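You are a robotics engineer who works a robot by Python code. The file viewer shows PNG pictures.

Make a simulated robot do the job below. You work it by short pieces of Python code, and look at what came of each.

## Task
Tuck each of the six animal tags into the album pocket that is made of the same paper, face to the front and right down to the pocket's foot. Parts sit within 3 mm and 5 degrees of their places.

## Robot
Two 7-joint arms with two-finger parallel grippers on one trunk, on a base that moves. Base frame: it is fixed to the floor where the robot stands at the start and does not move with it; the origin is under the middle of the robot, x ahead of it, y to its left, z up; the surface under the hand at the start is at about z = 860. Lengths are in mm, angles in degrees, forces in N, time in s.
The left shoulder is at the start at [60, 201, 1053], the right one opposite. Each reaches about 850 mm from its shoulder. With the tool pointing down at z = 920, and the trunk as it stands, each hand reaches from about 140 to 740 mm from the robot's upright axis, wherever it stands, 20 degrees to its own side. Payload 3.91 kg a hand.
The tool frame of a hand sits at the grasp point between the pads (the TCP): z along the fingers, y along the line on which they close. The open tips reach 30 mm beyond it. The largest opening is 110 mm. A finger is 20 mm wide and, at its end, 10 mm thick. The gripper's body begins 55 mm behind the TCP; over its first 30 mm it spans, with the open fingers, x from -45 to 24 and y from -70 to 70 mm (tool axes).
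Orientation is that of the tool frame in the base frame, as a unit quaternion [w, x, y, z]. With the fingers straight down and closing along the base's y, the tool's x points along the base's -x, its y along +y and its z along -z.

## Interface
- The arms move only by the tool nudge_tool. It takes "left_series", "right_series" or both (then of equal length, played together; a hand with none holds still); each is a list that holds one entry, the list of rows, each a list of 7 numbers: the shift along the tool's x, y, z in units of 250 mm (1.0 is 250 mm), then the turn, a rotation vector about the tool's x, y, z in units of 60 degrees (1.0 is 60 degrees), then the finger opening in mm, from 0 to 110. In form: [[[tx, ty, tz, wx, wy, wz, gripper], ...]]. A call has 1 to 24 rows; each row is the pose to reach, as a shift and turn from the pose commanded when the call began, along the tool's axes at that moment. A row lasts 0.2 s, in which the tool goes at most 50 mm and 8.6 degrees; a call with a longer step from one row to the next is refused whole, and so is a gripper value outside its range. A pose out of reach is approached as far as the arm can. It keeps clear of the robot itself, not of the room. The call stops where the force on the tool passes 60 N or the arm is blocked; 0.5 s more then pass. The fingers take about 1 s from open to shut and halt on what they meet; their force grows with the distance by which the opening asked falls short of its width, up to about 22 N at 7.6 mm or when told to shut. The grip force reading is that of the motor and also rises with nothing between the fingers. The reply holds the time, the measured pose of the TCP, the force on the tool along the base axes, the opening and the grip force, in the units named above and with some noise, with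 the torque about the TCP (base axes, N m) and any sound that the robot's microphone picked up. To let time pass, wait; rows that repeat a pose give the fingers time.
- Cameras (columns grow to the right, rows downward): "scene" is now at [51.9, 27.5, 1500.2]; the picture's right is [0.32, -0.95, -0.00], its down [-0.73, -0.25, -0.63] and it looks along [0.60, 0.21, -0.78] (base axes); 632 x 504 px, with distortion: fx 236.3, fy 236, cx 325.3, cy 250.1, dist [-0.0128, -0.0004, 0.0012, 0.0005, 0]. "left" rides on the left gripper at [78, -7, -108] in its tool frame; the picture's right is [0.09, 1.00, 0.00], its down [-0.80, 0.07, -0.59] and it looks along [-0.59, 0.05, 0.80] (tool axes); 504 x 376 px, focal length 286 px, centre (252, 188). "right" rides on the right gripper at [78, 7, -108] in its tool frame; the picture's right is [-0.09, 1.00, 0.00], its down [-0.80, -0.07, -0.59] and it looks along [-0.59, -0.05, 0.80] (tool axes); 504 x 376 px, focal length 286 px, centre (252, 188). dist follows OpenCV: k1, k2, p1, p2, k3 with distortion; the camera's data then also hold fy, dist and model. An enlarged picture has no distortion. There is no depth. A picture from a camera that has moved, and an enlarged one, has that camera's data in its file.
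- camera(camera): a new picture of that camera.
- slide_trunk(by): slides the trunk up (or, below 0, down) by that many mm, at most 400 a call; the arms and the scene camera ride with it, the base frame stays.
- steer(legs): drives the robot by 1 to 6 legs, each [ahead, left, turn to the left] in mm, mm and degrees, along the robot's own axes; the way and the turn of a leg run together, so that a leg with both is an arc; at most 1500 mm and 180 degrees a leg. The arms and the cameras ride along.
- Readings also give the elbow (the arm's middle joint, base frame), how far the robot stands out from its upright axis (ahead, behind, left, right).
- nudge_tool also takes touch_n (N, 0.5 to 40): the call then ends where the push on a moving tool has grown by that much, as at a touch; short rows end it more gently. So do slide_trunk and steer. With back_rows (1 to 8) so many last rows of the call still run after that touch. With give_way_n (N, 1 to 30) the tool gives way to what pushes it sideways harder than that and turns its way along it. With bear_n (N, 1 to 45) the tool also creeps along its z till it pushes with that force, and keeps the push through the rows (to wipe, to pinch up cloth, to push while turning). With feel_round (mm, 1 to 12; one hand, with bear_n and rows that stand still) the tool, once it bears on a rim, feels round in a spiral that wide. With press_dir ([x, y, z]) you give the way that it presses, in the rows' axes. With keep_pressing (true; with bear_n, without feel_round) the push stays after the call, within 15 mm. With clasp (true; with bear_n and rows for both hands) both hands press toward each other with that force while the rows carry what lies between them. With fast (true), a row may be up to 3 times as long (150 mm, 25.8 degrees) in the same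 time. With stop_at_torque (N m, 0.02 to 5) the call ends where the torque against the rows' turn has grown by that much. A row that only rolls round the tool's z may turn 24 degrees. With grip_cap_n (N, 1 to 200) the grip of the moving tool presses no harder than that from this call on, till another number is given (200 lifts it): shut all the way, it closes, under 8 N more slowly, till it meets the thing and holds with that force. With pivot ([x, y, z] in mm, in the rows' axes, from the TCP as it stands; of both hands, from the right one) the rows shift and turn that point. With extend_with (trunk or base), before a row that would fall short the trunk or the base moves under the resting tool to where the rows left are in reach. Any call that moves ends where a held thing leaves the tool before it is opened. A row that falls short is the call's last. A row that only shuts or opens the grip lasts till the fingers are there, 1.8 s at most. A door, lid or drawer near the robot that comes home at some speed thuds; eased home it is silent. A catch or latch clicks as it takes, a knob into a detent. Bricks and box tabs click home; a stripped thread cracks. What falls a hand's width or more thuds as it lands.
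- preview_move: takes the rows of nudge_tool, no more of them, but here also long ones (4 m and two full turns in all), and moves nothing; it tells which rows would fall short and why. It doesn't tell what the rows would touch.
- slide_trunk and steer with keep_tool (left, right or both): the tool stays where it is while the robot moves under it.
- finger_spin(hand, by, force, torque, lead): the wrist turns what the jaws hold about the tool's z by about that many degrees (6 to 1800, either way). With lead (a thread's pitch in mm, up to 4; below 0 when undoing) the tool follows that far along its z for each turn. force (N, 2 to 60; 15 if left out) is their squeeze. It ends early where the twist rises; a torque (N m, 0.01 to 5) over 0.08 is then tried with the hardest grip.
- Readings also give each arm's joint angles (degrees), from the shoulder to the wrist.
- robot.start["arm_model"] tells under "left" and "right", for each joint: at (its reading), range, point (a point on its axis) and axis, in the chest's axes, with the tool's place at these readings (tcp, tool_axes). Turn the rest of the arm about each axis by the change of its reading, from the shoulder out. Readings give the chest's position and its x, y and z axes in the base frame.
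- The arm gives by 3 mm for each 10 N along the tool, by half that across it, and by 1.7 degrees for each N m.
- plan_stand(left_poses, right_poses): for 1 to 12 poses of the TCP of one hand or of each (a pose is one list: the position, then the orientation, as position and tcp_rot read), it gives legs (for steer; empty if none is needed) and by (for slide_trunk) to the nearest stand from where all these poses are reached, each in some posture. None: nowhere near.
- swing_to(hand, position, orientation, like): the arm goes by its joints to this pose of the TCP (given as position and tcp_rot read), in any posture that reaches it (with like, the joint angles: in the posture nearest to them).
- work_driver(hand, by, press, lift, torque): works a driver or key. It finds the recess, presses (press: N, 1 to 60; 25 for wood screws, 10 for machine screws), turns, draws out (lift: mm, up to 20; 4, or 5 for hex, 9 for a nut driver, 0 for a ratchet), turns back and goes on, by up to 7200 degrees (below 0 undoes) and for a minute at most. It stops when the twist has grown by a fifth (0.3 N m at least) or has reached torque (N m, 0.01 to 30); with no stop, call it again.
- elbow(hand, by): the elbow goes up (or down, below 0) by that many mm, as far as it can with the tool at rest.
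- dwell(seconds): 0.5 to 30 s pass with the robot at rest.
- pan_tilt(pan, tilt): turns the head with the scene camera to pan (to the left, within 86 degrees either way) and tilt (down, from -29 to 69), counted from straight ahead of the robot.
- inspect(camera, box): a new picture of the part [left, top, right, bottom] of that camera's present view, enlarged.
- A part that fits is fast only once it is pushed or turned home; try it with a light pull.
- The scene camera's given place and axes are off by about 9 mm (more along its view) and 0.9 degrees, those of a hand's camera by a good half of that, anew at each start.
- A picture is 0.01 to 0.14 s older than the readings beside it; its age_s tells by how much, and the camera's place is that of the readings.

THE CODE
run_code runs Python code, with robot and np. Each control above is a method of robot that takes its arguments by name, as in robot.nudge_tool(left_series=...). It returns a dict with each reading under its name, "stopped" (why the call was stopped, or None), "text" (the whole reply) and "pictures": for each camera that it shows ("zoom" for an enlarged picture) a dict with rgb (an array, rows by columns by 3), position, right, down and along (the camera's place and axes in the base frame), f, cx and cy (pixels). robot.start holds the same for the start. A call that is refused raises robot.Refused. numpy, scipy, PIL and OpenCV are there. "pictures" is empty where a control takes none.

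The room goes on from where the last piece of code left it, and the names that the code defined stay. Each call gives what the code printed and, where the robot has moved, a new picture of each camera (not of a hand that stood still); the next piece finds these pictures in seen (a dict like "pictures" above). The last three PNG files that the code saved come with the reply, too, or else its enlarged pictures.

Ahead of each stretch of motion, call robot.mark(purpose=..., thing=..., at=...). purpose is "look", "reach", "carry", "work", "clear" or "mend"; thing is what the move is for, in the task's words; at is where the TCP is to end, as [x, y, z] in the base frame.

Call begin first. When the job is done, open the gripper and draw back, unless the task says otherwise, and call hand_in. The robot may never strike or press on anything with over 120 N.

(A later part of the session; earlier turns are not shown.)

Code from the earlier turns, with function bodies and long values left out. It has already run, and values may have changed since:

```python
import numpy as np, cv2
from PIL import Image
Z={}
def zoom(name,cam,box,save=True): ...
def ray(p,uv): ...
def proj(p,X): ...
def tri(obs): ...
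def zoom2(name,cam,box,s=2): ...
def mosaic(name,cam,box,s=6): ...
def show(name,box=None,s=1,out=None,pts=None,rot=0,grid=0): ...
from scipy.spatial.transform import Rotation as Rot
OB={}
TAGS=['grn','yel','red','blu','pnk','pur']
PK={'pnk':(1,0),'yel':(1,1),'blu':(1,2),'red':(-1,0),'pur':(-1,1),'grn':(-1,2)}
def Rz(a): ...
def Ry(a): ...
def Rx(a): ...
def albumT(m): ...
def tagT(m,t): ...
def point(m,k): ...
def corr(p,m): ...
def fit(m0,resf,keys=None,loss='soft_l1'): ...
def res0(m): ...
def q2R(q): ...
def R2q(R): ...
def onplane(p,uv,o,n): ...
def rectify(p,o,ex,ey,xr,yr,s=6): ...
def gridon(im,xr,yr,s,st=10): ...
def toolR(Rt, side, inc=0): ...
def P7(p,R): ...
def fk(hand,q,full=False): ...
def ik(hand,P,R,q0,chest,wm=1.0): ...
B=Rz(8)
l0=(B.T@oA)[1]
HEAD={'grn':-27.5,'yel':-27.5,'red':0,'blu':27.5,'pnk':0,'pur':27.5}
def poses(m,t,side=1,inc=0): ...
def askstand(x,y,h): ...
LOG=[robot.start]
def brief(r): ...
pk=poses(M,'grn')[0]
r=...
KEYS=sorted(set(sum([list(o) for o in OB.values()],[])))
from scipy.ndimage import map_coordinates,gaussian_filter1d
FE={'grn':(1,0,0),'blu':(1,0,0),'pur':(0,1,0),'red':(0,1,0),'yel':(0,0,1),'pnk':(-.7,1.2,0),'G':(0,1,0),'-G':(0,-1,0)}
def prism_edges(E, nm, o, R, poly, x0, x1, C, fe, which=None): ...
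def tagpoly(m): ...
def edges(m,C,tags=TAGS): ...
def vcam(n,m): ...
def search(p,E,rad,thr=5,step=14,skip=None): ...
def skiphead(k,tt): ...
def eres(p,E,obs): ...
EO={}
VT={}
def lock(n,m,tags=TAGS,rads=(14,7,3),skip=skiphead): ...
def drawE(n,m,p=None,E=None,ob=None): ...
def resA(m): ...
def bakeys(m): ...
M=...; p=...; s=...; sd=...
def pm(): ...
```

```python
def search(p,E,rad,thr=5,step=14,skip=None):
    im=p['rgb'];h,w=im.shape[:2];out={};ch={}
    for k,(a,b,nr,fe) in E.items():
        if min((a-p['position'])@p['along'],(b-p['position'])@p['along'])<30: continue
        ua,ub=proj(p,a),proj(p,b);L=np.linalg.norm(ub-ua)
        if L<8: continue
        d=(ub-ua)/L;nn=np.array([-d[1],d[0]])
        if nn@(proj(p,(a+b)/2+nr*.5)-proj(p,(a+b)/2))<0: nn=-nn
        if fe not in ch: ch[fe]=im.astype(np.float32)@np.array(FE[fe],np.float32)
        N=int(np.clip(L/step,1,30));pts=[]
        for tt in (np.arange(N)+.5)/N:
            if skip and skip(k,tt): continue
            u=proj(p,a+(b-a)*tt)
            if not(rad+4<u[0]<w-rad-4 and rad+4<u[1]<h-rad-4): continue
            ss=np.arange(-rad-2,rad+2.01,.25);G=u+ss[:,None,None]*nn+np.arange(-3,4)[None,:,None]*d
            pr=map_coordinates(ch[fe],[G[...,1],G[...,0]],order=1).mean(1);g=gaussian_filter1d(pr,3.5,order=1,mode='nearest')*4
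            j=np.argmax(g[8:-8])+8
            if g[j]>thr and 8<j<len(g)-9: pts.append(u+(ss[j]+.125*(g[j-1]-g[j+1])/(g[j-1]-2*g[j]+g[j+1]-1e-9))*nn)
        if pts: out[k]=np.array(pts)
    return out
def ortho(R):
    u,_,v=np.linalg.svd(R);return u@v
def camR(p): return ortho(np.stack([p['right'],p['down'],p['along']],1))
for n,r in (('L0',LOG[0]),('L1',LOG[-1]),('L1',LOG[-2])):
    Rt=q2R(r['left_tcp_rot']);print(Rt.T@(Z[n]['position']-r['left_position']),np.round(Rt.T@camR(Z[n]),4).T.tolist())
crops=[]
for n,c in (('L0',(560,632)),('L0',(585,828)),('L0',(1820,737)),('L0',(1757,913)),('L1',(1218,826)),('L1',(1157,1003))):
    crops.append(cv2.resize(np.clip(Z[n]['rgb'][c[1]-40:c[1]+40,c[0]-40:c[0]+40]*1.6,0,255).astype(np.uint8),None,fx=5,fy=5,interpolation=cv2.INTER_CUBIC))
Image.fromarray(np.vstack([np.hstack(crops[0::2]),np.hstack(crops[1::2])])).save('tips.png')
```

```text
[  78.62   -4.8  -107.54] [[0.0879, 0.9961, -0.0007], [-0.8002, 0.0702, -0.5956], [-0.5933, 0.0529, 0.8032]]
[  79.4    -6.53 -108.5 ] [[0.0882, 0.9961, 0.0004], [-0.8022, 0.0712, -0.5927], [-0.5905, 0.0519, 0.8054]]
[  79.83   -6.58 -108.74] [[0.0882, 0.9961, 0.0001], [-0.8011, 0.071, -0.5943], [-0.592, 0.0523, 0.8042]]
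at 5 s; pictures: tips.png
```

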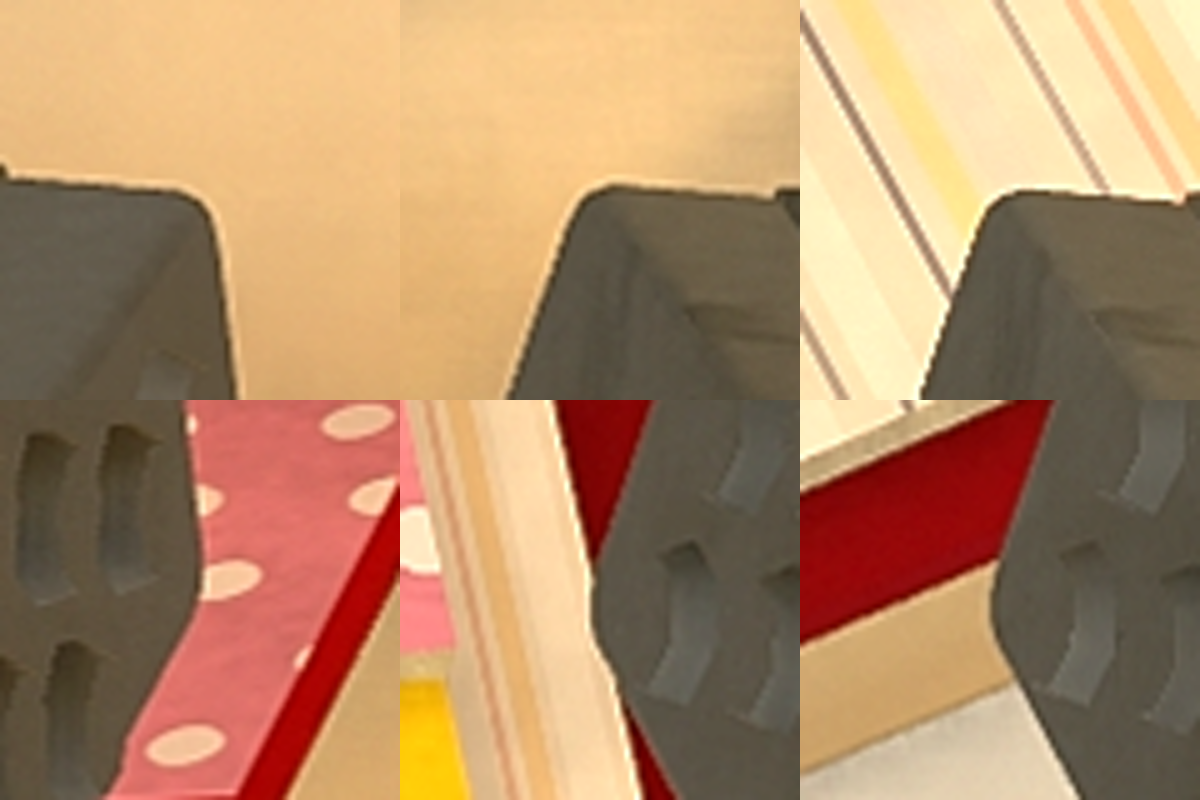

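```python
CP=np.array([78.2,-6.93,-108.]);CR=ortho(np.array([[0.0882,0.9961,0],[-0.8010,0.0709,-0.5945],[-0.5921,0.0524,0.8041]]).T)
def toolcam(p,m):   # the picture p with its camera in the tool frame
    q=dict(p);q.update(position=CP,right=CR[:,0],down=CR[:,1],along=CR[:,2],cam='left');return corr(q,m)
def tool_of(p,m=None):  # tool pose from a camera pose (given one if m is None, else a corrected one)
    q=toolcam(p,m) if m is not None else dict(position=CP,right=CR[:,0],down=CR[:,1],along=CR[:,2])
    R=camR(p)@camR(q).T;return p['position']-R@q['position'],R
TIP=np.array([(561.5,630.5),(586.5,829),(1817,733.5),(1753.5,917)])
M.update(fw=9.,fz=30.)
def resF(m):
    X=[(m['fw'],-55.05,m['fz']),(-m['fw'],-55.05,m['fz']),(m['fw'],55.05,m['fz']),(-m['fw'],55.05,m['fz'])]
    return np.r_[((proj(toolcam(Z['L0'],m),X)-TIP)/2.5).ravel(),(m['fz']-30)/.7]
print([onplane(toolcam(Z['L0'],M),u,np.array([0,0,30.]),np.array([0,0,1.])) for u in TIP])
def resB(m): return np.r_[resA(m),resF(m)]
def BA():
    global M,sd,s
    for n in list(EO): p=vcam(n,M);EO[n]=search(p,edges(M,p['position'],VT[n]),3,skip=SK.get(n,skiphead))
    M,sd,s=fit(M,resB,bakeys(M),'linear')
SK={}
BA();pm();print(resF(M))
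# motion helpers
p0,R0_=tool_of(Z['L1']);CMD=[p0.copy(),R0_.copy(),110.]
print(p0,R2q(R0_))
from scipy.interpolate import PchipInterpolator
def rel(P,R,w): 
    return [float(v) for v in np.r_[CMD[1].T@(P-CMD[0])/250,np.degrees(Rot.from_matrix(CMD[1].T@R).as_rotvec())/60,w]]
def path(wps,vmax=42,wmax=7.6,nmin=2,ease=True):
    # smooth path through way points (P,R,width)
    pts=np.array([rel(*CMD)]+[rel(*w) for w in wps])
    d=np.maximum(np.linalg.norm(np.diff(pts[:,:3],axis=0),axis=1)*250/vmax,np.linalg.norm(np.diff(pts[:,3:6],axis=0),axis=1)*60/wmax)+1e-3
    t=np.r_[0,np.cumsum(d)];f=PchipInterpolator(t/t[-1],pts)
    for n in range(nmin,60):
        u=np.arange(n+1)/n
        if ease:
            v=np.minimum(1,np.minimum(np.arange(n)+.6,n-np.arange(n)-.4)/2.5);u=np.r_[0,np.cumsum(v)]/v.sum()
        q=f(np.clip(u,0,1))
        if np.linalg.norm(np.diff(q[:,:3],axis=0),axis=1).max()*250<=vmax*1.12 and np.linalg.norm(np.diff(q[:,3:6],axis=0),axis=1).max()*60<=wmax*1.1: break
    q[:,6]=np.clip(q[:,6],0,110)
    return q[1:].tolist()
def absrow(r): return CMD[0]+CMD[1]@np.array(r[:3])*250,CMD[1]@Rot.from_rotvec(np.radians(np.array(r[3:6])*60)).as_matrix(),r[6]
def run(rows,**kw):
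    r=brief(robot.nudge_tool(left_series=[rows],**kw));CMD[:]=absrow(rows[-1])
    p,R=tool_of(robot.camera(camera='left')['pictures']['left'])
    print('   cam-derived minus commanded (tool axes):',CMD[1].T@(p-CMD[0]),np.degrees(Rot.from_matrix(CMD[1].T@R).as_rotvec()))
    if r['stopped']: CMD[0],CMD[1]=p,R
    return r
pk,Rp=poses(M,'grn')[0];UP=np.array([0,0,1.]);print(pk)
rows=path([(pk+UP*190-B[:,0]*45,Rp@Rz(8),45),(pk+UP*55,Rp,30)]);print(len(rows))
for r in rows: print(B.T@absrow(r)[0]-[0,l0,0],round(r[6]))
print(robot.preview_move(left_series=[rows])['text'])
```

```text
[array([ 11.76, -54.26,  30.  ]), array([ -7.58, -54.17,  30.  ]), array([11.95, 55.32, 30.  ]), array([-7.27, 55.39, 30.  ])]
ax=525.27±1.53, ay=176.60±0.85, az=895.17±2.81, ayaw=7.87±0.12, tilt=24.95±0.12, pw=55.28±0.30, po=71.35±0.38, h1=53.38±0.31, pitch=28.19±0.16, lay=2.96±0.05, W=96.36±0.52, H=72.30±0.57, tz=936.87±2.60, cw=146.68±0.79, cd=3.08±0.14, cH=170.00±0.93, pgo=138.29±0.74, pgi=4.48±0.05, pgH=163.16±0.89, grnx=584.44±1.94, grny=423.23±2.05, grnyaw=7.95±0.35, grnlean=-0.90±0.51, yelx=481.28±1.45, yely=408.98±1.92, yelyaw=8.02±0.18, yellean=0.00±0.23, redx=376.57±1.07, redy=394.37±1.82, redyaw=7.92±0.15, redlean=-0.12±0.20, blux=650.52±2.15, bluy=-44.46±1.03, bluyaw=7.82±0.20, blulean=0.01±0.27, pnkx=546.15±1.62, pnky=-58.91±0.98, pnkyaw=7.86±0.15, pnklean=0.09±0.21, purx=440.19±1.17, pury=-73.58±0.98, puryaw=7.85±0.14, purlean=-1.13±0.16, S0=-2.04±1.25, S1=-1.58±1.52, S2=-9.20±1.69, S3=-0.24±0.12, S4=-0.21±0.11, S5=0.24±0.11, L0=-3.14±0.29, L1=4.66±0.51, L2=2.24±0.62, L3=0.15±0.11, L4=-0.11±0.09, L5=0.01±0.09, R0=1.01±1.39, R1=-2.74±1.05, R2=-0.02±1.09, R3=-0.02±0.11, R4=0.06±0.11, R5=0.17±0.11, th=1.16±0.16, ct=3.19±0.25, fw=9.69±0.13, fz=30.05±0.67
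S0 [ 0.02  0.04  0.05 -0.01 -0.    0.  ]
L0 [-0.44 -0.17 -0.12  0.02 -0.04 -0.04]
R0 [-0.09 -0.11  0.13  0.04  0.02 -0.  ]
S1 [-0.04 -0.06 -0.14  0.01  0.    0.  ]
L1 [ 0.44  0.06  0.06 -0.01  0.04  0.03]
R1 [ 0.13  0.   -0.13 -0.05 -0.01  0.01]
[ 0.14  0.15 -0.11 -0.09  0.05 -0.07 -0.16  0.16  0.08]
[ 398.28   21.64 1327.63] [-0.001093228027956819, 0.23194678419623518, 0.9727278613283427, -4.4148525635076363e-05]
[588.86 396.08 971.88]
21
[ 402.07 -127.74 1327.56] 109
[ 414.4  -102.21 1326.69] 105
[ 433.36  -64.17 1323.46] 100
[ 451.84  -28.44 1318.09] 94
[ 469.74    4.97 1310.74] 89
[ 486.95   36.03 1301.6 ] 84
[ 503.35   64.7  1290.81] 79
[ 518.83   90.97 1278.55] 75
[ 533.28  114.81 1264.99] 70
[ 546.6   136.18 1250.3 ] 66
[ 558.67  155.07 1234.63] 62
[ 569.38  171.45 1218.17] 57
[ 578.61  185.28 1201.07] 53
[ 586.27  196.55 1183.5 ] 50
[ 592.23  205.22 1165.64] 46
[ 598.29  211.1  1145.46] 42
[ 607.57  213.9  1119.37] 39
[ 618.59  213.83 1089.02] 36
[ 629.7   211.12 1056.26] 33
[ 636.1   208.09 1034.87] 31
[ 638.25  206.71 1026.88] 30
every row is in reach
at 5 s; pictures: scene
```

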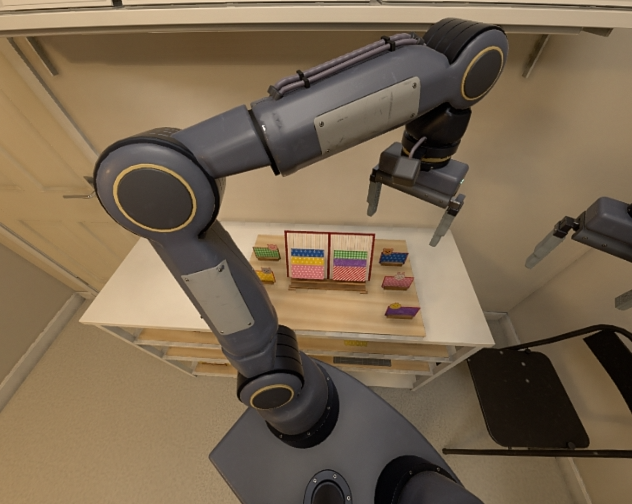

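```python
NAME={'grn':'pig tag (green check)','blu':'bear tag (blue anchors)','yel':'cat tag (yellow stars)','pur':'chick tag (purple swirls)','pnk':'rabbit tag (pink dots)','red':'frog tag (red stripes)'}
def mark(purpose,t,at): robot.mark(purpose=purpose,thing=NAME[t],at=[round(float(v),1) for v in at])
mark('reach','grn',pk)
r=run(rows)
mosaic('L2','left',[0,0,504,230],4)
show(drawE('L2',M),s=.75,out='o')
```

```text
stopped: None | clock=10.1 position=[590.2, 395.6, 1028.6] tcp_rot=[0.001, 0.657, 0.754, -0.002] ft_force=[-0.6, 0.0, 0.1] torque=[0.03, 0.01, 0.02] width=29.7 finger_force=0.1 joint angles=[13.7, 26.5, -44.2, 88.4, 7.3, 55.8, -110.7]
   ["left joints allow a turn about the tool's z of: [70.0, -320.0]"]
   cam-derived minus commanded (tool axes): [ 1.84  0.83 -1.23] [ 0.14 -0.09 -0.13]
at 10 s; pictures: scene, left, o.png
```

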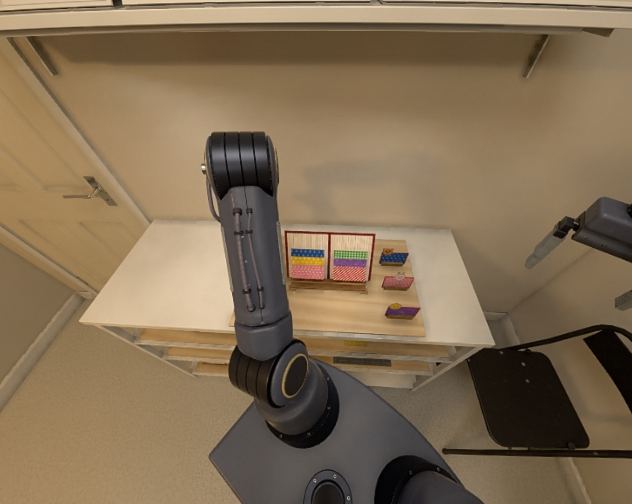

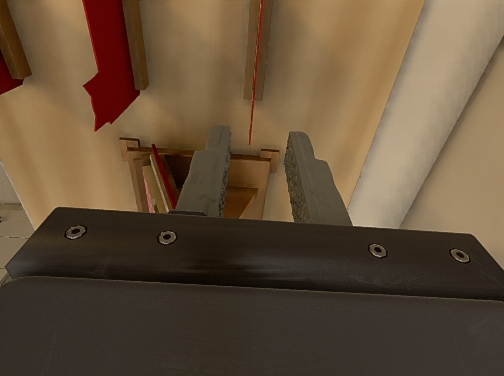

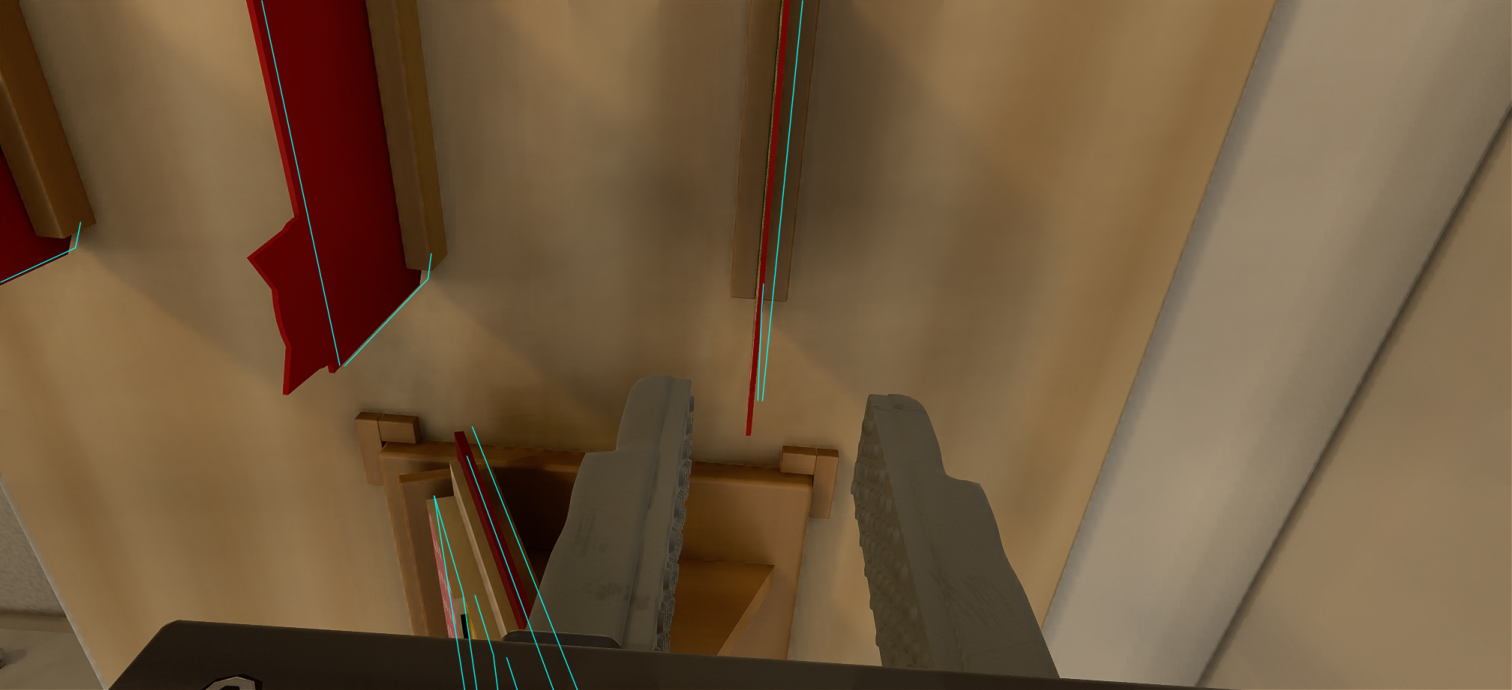

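```python
PO={}
def addline(n,key,pts,s): EO.setdefault(n,{})[key]=np.array(pts,float)/s
FIX=set()
n='L2';VT[n]=['grn','yel','red']
for i in range(6): M[n+'_'+str(i)]=0.
EO[n]={}
addline(n,('yel',0),[(247,0),(270,107),(293,212),(329,372)],.75);addline(n,('yel',1),[(345,362),(423,280)],.75);addline(n,('red',1),[(2,280),(68,249)],.75)
addline(n,('cov',3),[(464,432),(528,610)],.75);addline(n,('Ppnk',3),[(428,500),(452,597)],.75)
ks=[n+'_'+str(i) for i in range(6)];E=edges(M,vcam(n,M)['position'])
m2,_,s=fit(M,lambda q:np.r_[eres(vcam(n,q),E,EO[n]),[q[k]/(2 if i<3 else .15) for i,k in enumerate(ks)]],ks);M.update(m2);print(s.x,s.fun)
def sk2(k,tt):
    if k[0]=='grn': return not(k[1]==0 and tt<.55)
    if k[0] in('yel','red'): return skiphead(k,tt) or k[1]>1
    return not((k==('cov',3) and tt<.4) or k==('Ppnk',3))
SK[n]=sk2
p=vcam(n,M);EO[n]=search(p,edges(M,p['position'],VT[n]),6,skip=sk2)
M,sd,s=fit(M,resB,bakeys(M),'linear');BA();pm();print(resF(M))
show(drawE(n,M,ob=EO[n]),[0,0,1300,920],s=1,out='o')
tp,tR=tool_of(vcam(n,M),M);o,R=tagT(M,'grn');print('head pt in tool',tR.T@(o+R@[.6,-27.5,5]-tp))
```

```text
[ 2.08 -2.96  1.3  -0.09  0.02 -0.24] [-0.35  0.34  0.46 -0.59  0.94 -0.28  0.04 -0.75  0.22  3.65 -3.29 -0.1   1.04 -1.48  0.65 -0.63  0.11 -1.62]
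ax=523.71±0.63, ay=176.16±0.49, az=897.67±1.13, ayaw=7.91±0.10, tilt=24.98±0.10, pw=55.00±0.10, po=70.98±0.12, h1=53.10±0.14, pitch=28.05±0.06, lay=2.95±0.05, W=95.87±0.19, H=71.93±0.42, tz=939.12±1.08, cw=145.93±0.25, cd=3.06±0.14, cH=169.10±0.33, pgo=137.58±0.24, pgi=4.45±0.04, pgH=162.32±0.31, grnx=582.44±0.71, grny=421.60±0.71, grnyaw=7.99±0.23, grnlean=-0.89±0.49, yelx=479.79±0.65, yely=407.35±0.63, yelyaw=8.02±0.15, yellean=0.01±0.19, redx=375.66±0.63, redy=392.67±0.62, redyaw=7.96±0.13, redlean=-0.09±0.18, blux=648.48±0.88, bluy=-43.68±0.72, bluyaw=7.86±0.19, blulean=0.04±0.26, pnkx=544.68±0.77, pnky=-58.13±0.66, pnkyaw=7.90±0.13, pnklean=0.12±0.19, purx=439.27±0.73, pury=-72.80±0.66, puryaw=7.90±0.12, purlean=-1.10±0.15, S0=-1.64±1.18, S1=-1.83±1.40, S2=-8.01±1.12, S3=-0.25±0.11, S4=-0.23±0.10, S5=0.21±0.09, L0=-3.15±0.27, L1=4.72±0.48, L2=2.22±0.62, L3=0.17±0.09, L4=-0.10±0.08, L5=-0.01±0.08, R0=2.02±0.98, R1=-2.93±1.01, R2=-0.38±0.99, R3=0.00±0.10, R4=0.08±0.10, R5=0.13±0.10, th=1.17±0.15, ct=3.21±0.19, fw=9.70±0.13, fz=30.06±0.67
S0 [-0.02 -0.05 -0.04  0.   -0.01  0.  ]
L0 [-0.65 -0.19 -0.36  0.02 -0.03 -0.05]
R0 [-0.15  0.01  0.01  0.04  0.02  0.  ]
S1 [ 0.    0.03 -0.04 -0.01  0.    0.  ]
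L1 [ 0.51 -0.23  0.09  0.    0.04  0.01]
R1 [ 0.23 -0.13 -0.03 -0.04 -0.01  0.01]
L2 [ 0.26  0.03 -0.    0.01 -0.    0.02]
[ 0.21  0.06 -0.09 -0.16 -0.02  0.07 -0.25  0.3   0.08]
head pt in tool [-3.06 -3.19 84.01]
at 10 s; pictures: o.png
```

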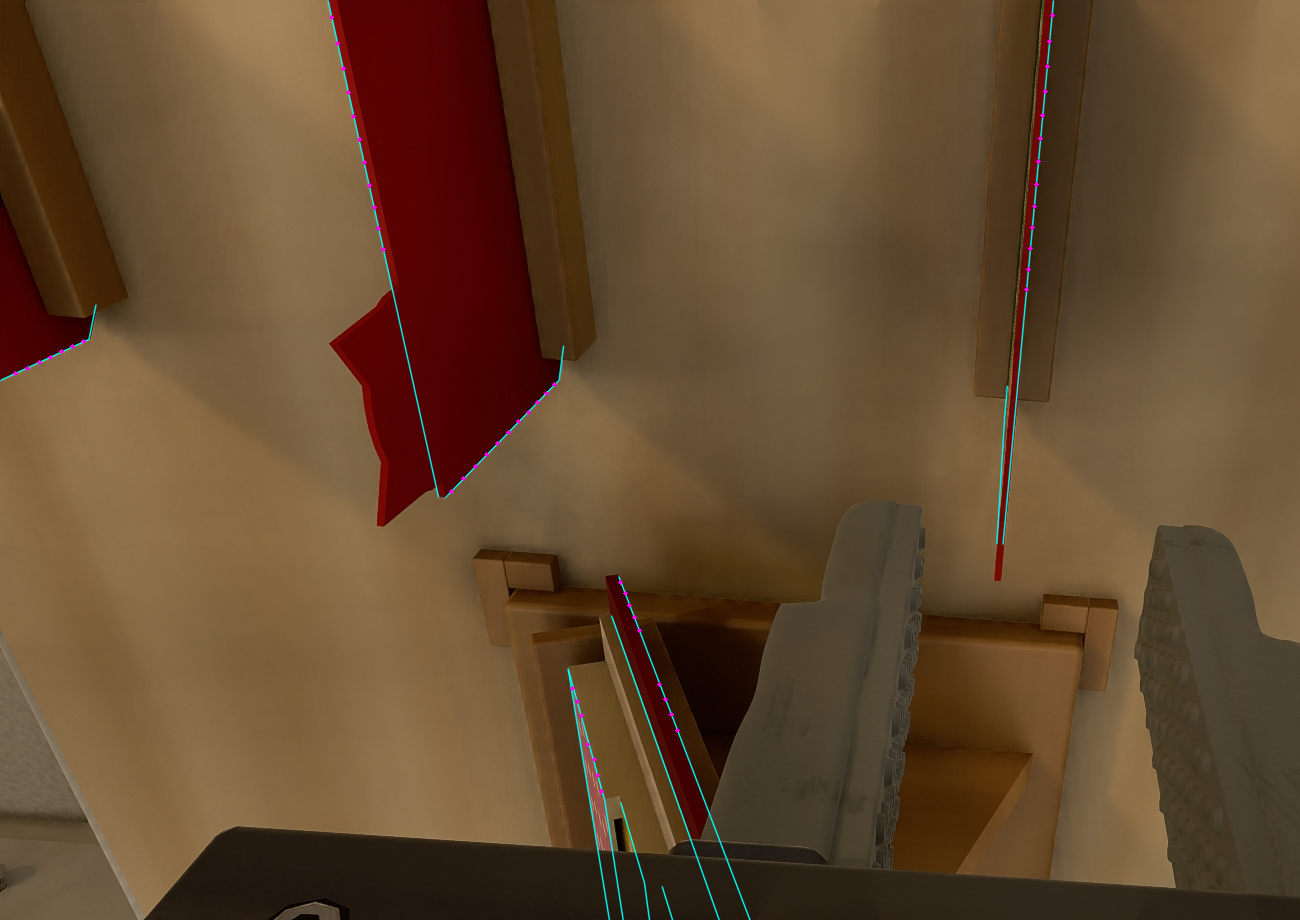

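```python
tc=toolcam(Z['L2'],M)
for u in [(920,507),(870,501),(850,507),(838,527),(828,565),(822,600),(778,604),(762,660),(757,700),(735,750),(703,838),(1158,527),(1200,525),(1230,540),(1248,585),(1260,632),(1300,643),(1333,735),(1370,800),(1412,900)]:
    print(u,onplane(tc,u,np.array([9.7,0,0]),np.array([1.,0,0])))
o,R=albumT(M);z=mosaic('L2z','left',[115,165,199,228],6)
for i in range(6): M['L2z_'+str(i)]=M['L2_'+str(i)]
p=vcam('L2z',M)
for i in range(6): M.pop('L2z_'+str(i))
im=rectify(p,o+R@[0,71,M['h1']],R[:,0],-R[:,1],(-15,8),(-62,-35),30)
Image.fromarray(gridon(im,(-15,8),(-62,-35),30,1)).save('slot.png')
```

```text
(920, 507) [  9.7  -15.78  29.59]
(870, 501) [  9.7  -22.32  30.17]
(850, 507) [  9.7  -24.65  27.85]
(838, 527) [  9.7  -25.45  21.78]
(828, 565) [  9.7  -25.38  11.56]
(822, 600) [  9.7  -24.98   3.2 ]
(778, 604) [  9.7  -29.56   1.56]
(762, 660) [  9.7  -29.29 -10.04]
(757, 700) [  9.7  -28.51 -17.24]
(735, 750) [  9.7  -29.04 -25.46]
(703, 838) [  9.7  -29.28 -37.7 ]
(1158, 527) [ 9.7  15.45 29.44]
(1200, 525) [ 9.7  21.26 31.14]
(1230, 540) [ 9.7  24.69 27.27]
(1248, 585) [ 9.7  24.97 14.98]
(1260, 632) [ 9.7  24.43  3.65]
(1300, 643) [ 9.7  28.67  1.86]
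(1333, 735) [  9.7   28.31 -16.01]
(1370, 800) [  9.7   29.43 -26.24]
(1412, 900) [  9.7   29.56 -39.53]
at 10 s; pictures: slot.png
```

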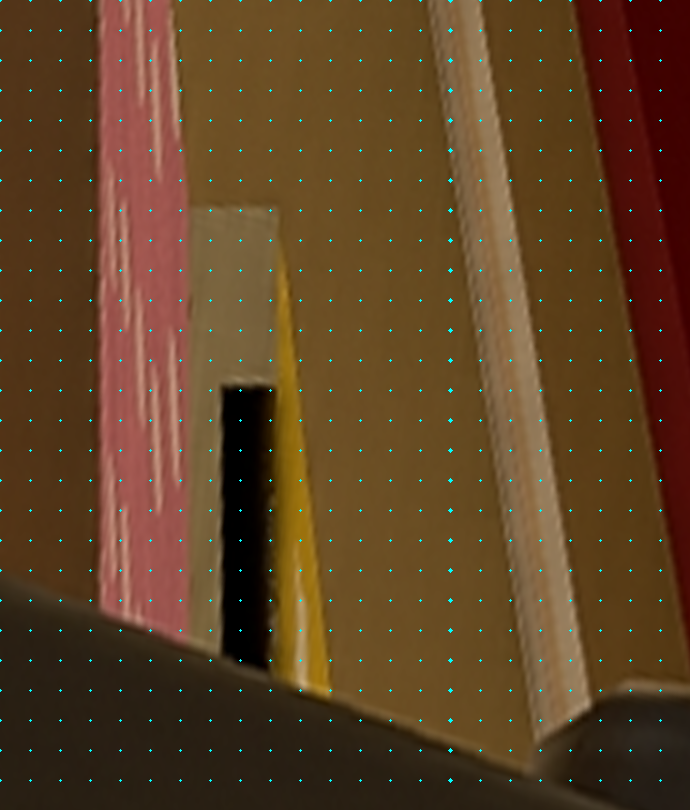

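```python
OFF=[np.zeros(3),np.eye(3)]
def setoff(tp,tR): OFF[:]=[CMD[0]-tp,tR.T@CMD[1]]
def G(P,R,w): return (P+OFF[0],R@OFF[1],w)
def pickpose(t,up=5):
    o,R=tagT(M,t);Rp=toolR(Rz(M['ayaw']),1);return o+R@[.6,HEAD[t],-64]+UP*(64+up+30),Rp
setoff(*tool_of(vcam('L2',M),M))
pk,Rp=pickpose('grn');mark('reach','grn',pk)
rows=path([G(pk+UP*25,Rp,22),G(pk,Rp,14)],vmax=16)
rows+=[rows[-1],rows[-1][:6]+[0.]]
r=run(rows)
mosaic('L3','left',[168,0,336,126],6);show('L3')
tp,tR=tool_of(Z['L3']);print(tR.T@(pk-tp))
```

```text
stopped: None | clock=12.3 position=[587.5, 391.2, 972.7] tcp_rot=[0.002, 0.657, 0.754, 0.001] ft_force=[0.8, 0.5, 0.7] torque=[0.01, -0.07, -0.03] width=0.3 finger_force=21.7 joint angles=[17.1, 32.0, -42.3, 91.5, 12.0, 47.7, -113.8]
   ['left_mean force: [0.18, 0.07, 0.22]', 'right_mean force: [0.4, -0.05, -0.1]', "left joints allow a turn about the tool's z of: [80.0, -320.0]"]
   cam-derived minus commanded (tool axes): [ 0.25 -0.2  -1.16] [-0.03 -0.26 -0.12]
[ 1.61  1.3  -0.08]
at 12 s; pictures: scene, left, L3.png
```

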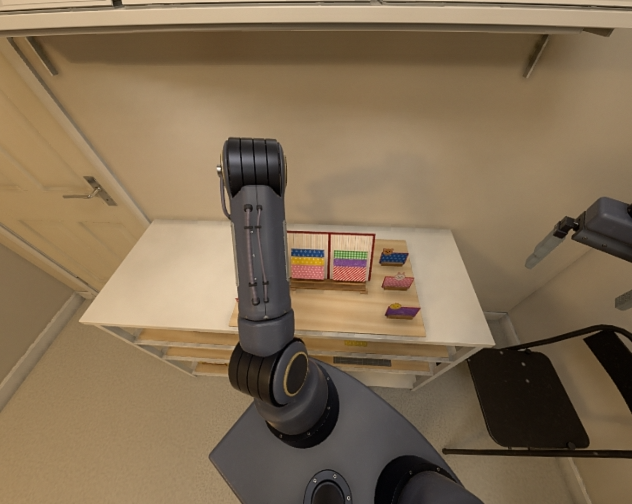

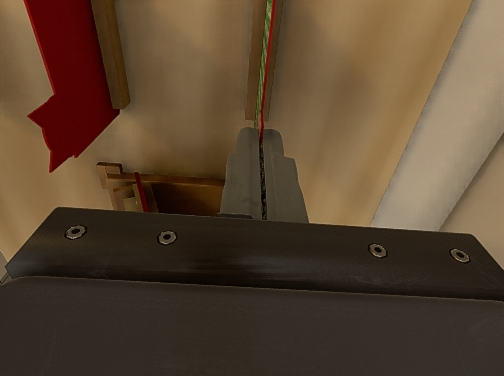

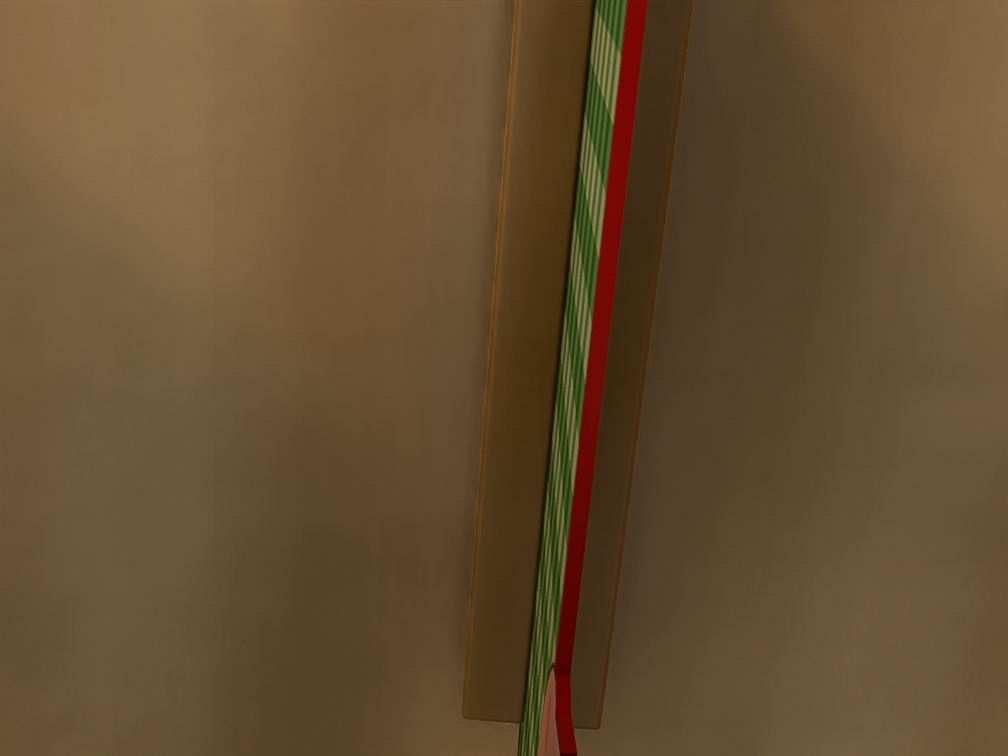

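```python
STAND=list(TAGS);DONE=[]
def inhand(t,tp,tR):
    # tag frame at the middle of its bottom edge (mid thickness), in the tool frame
    o,R=tagT(M,t);b=tR.T@(o+R@[.6,0,-M['H']]-tp);up=tR.T@UP;up[1]=0;up/=np.linalg.norm(up);b[1]=0
    x=np.array([0,1.,0]);return b,np.stack([x,np.cross(up,x),up],1)
def tool_for(b,Rt): R=Rt@TH[1].T;return b-R@TH[0],R
def AL(x,y,z,lean=0):
    o,R=albumT(M);return tool_for(o+R@[x,y,z],R@Ry(-lean))
def boxd(X,o,R,lo,hi):
    L=(X-o)@R;d=np.maximum(np.array(lo)-L,L-np.array(hi));return np.where(d.max(1)>0,np.linalg.norm(np.maximum(d,0),axis=1),d.max(1))
def boxpts(lo,hi,st=3):
    g=np.stack(np.meshgrid(*[np.linspace(a,b,max(2,int((b-a)/st)+1)) for a,b in zip(lo,hi)],indexing='ij'),-1).reshape(-1,3)
    return g[(np.isclose(g,lo)|np.isclose(g,hi)).any(1)]
def handpts(w):
    h=max(w,1.2)/2
    P=[boxpts([-10,h,2],[10,h+10,30]),boxpts([-10,h,-40],[10,h+15,2]),boxpts([-14,h-3,-60],[14,h+17,-40])];P+=[p*[1,-1,1] for p in P]
    return np.vstack(P+[boxpts([-45,-70,-85],[24,70,-55],6),boxpts([-60,-60,-200],[60,60,-85],10),boxpts([48,-34,-150],[105,20,-93],6)])
def clearance(rows,held=None,skipfirst=0):
    out=[];prev=np.array(rel(*CMD))
    for r in rows:
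        best=[(1e9,''),(1e9,'')]
        for u in (.33,.66,1):
            P,R,w=absrow(prev+(np.array(r)-prev)*u);sets=[handpts(w)@R.T+P]
            if held: sets.append((boxpts([-.6,-48,0],[.6,48,72])@TH[1].T+TH[0])@R.T+P)
            o,Ra=albumT(M);obs=[('page',o,Ra,[0,-138,-3],[3,138,162.5]),('cover',o,Ra,[3,-146,-8],[6.5,146,169.3]),('easel',o,Ra,[6,-130,-30],[40,130,150]),('ledge',o,Ra,[-25,-130,-30],[6,130,-3])]
            for t,(s_,i) in PK.items(): obs.append(('P'+t,o,Ra,[-(3-i)*M['lay'],s_*71-55,0],[0,s_*71+55,M['h1']+i*28]))
            for t in DONE:
                s_,i=PK[t];obs+=[('in'+t,o,Ra,[-(2-i)*M['lay']-1.9,s_*71-48,0],[0,s_*71+48,78+i*28]),('inh'+t,o,Ra,[-(2-i)*M['lay']-1.9,s_*71+HEAD[t]-18,0],[0,s_*71+HEAD[t]+18,101+i*28])]
            for t in STAND:
                if t!=held: ot,Rt=tagT(M,t);obs+=[(t,ot,Rt,[0,-48,-72],[1.2,48,0]),(t+'h',ot,Rt,[0,HEAD[t]-18,0],[1.2,HEAD[t]+18,28])]
            for j,X in enumerate(sets):
                for nm,o_,R_,lo,hi in obs: best[j]=min(best[j],(round(float(boxd(X,o_,R_,lo,hi).min()),1),nm))
        prev=np.array(r);print(np.round(B.T@P-[0,l0,0]),round(w),'hand',best[0],'tag',best[1] if held else '')
tp,tR=tool_of(Z['L3']);TH=inhand('grn',tp,tR);print(TH)
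OFF[:]=[np.array([0,0,-1.1]),np.eye(3)]
Rb=Rz(M['ayaw'])
wps=[(CMD[0]+UP*28,CMD[1],0),G(*tool_for(B@[598,226+l0,1000],Rb@Ry(12)),0),G(*AL(-36,160,130,5),0),G(*AL(-22,-35,130,3),0),G(*AL(-5,-71,119,2),0)]
rows=path(wps,vmax=32);print(len(rows));clearance(rows,'grn');print(robot.preview_move(left_series=[rows])['text'])
```

```text
(array([ 29.43,   0.  , 106.76]), array([[ 0.,  1., -0.],
       [ 1.,  0.,  0.],
       [ 0., -0., -1.]]))
17
[636. 204. 980.] 0 hand (10.5, 'cover') tag (61.5, 'easel')
[636. 204. 999.] 0 hand (14.6, 'cover') tag (58.9, 'easel')
[ 634.  203. 1032.] 0 hand (21.3, 'cover') tag (51.6, 'cover')
[ 629.  201. 1066.] 0 hand (47.4, 'cover') tag (40.2, 'cover')
[ 623.  199. 1094.] 0 hand (45.9, 'cover') tag (35.8, 'cover')
[ 616.  191. 1111.] 0 hand (46.3, 'cover') tag (28.6, 'cover')
[ 607.  162. 1124.] 0 hand (42.6, 'cover') tag (21.7, 'cover')
[ 602.  129. 1130.] 0 hand (46.1, 'cover') tag (27.6, 'page')
[ 602.   99. 1130.] 0 hand (50.6, 'cover') tag (35.1, 'page')
[ 604.   69. 1129.] 0 hand (49.9, 'cover') tag (34.7, 'page')
[ 606.   38. 1129.] 0 hand (48.6, 'cover') tag (32.9, 'page')
[ 609.    7. 1127.] 0 hand (46.8, 'cover') tag (30.2, 'page')
[ 612.  -24. 1126.] 0 hand (44.7, 'cover') tag (26.8, 'page')
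[ 616.  -53. 1124.] 0 hand (42.3, 'cover') tag (22.9, 'page')
[ 622.  -80. 1119.] 0 hand (37.0, 'cover') tag (16.5, 'page')
[ 628.  -96. 1109.] 0 hand (28.5, 'cover') tag (7.4, 'page')
[ 630. -102. 1105.] 0 hand (25.8, 'cover') tag (3.9, 'page')
every row is in reach
at 12 s; pictures: scene
```

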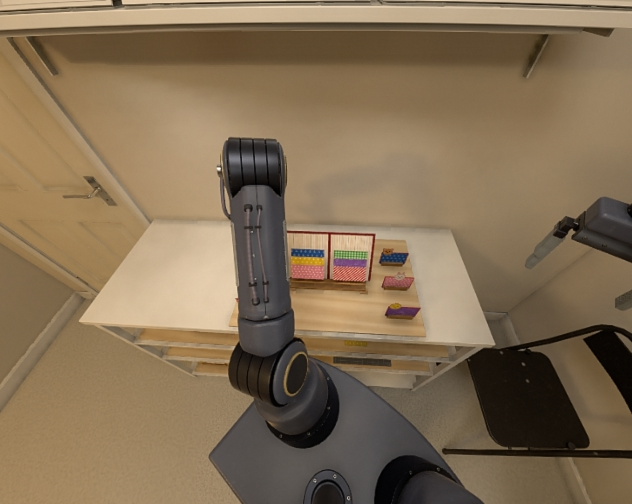

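```python
def path(wps,vmax=42,wmax=7.6,nmin=2,r0=2.5,r1=4.):
    pts=np.array([rel(*CMD)]+[rel(*w) for w in wps])
    d=np.maximum(np.linalg.norm(np.diff(pts[:,:3],axis=0),axis=1)*250/vmax,np.linalg.norm(np.diff(pts[:,3:6],axis=0),axis=1)*60/wmax)+1e-3
    t=np.r_[0,np.cumsum(d)];f=PchipInterpolator(t/t[-1],pts)
    for n in range(nmin,80):
        v=np.minimum(1,np.minimum((np.arange(n)+.6)/r0,((n-np.arange(n)-.3)/r1)**1.4));u=np.r_[0,np.cumsum(v)]/v.sum()
        q=f(np.clip(u,0,1))
        if np.linalg.norm(np.diff(q[:,:3],axis=0),axis=1).max()*250<=min(49,vmax*1.12) and np.linalg.norm(np.diff(q[:,3:6],axis=0),axis=1).max()*60<=wmax*1.1: break
    q[:,6]=np.clip(q[:,6],0,110)
    return q[1:].tolist()
rows=path(wps,vmax=32);print(len(rows));mark('carry','grn',AL(-1,-71,94)[0])
r=run(rows);STAND.remove('grn')
mosaic('L4','left',[100,0,350,225],6);mosaic('S4','scene',[280,180,385,295],6)
for n in ('L4','S4'): VT[n]=[]
show(drawE('L4',M),out='o',s=1);show('S4',s=2)
```

```text
18
stopped: None | clock=16.9 position=[622.8, 88.8, 1103.6] tcp_rot=[-0.128, 0.644, 0.738, -0.152] ft_force=[-0.2, -0.4, 0.0] torque=[0.0, -0.02, -0.02] width=0.3 finger_force=22.0 joint angles=[-9.5, 45.8, -37.1, 58.9, 13.5, 97.5, -74.1]
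   ["left joints allow a turn about the tool's z of: [110.0, -270.0]"]
   cam-derived minus commanded (tool axes): [ 1.34 -0.45  0.69] [ 0.05 -0.21  0.16]
at 17 s; pictures: scene, left, o.png, S4.png
```

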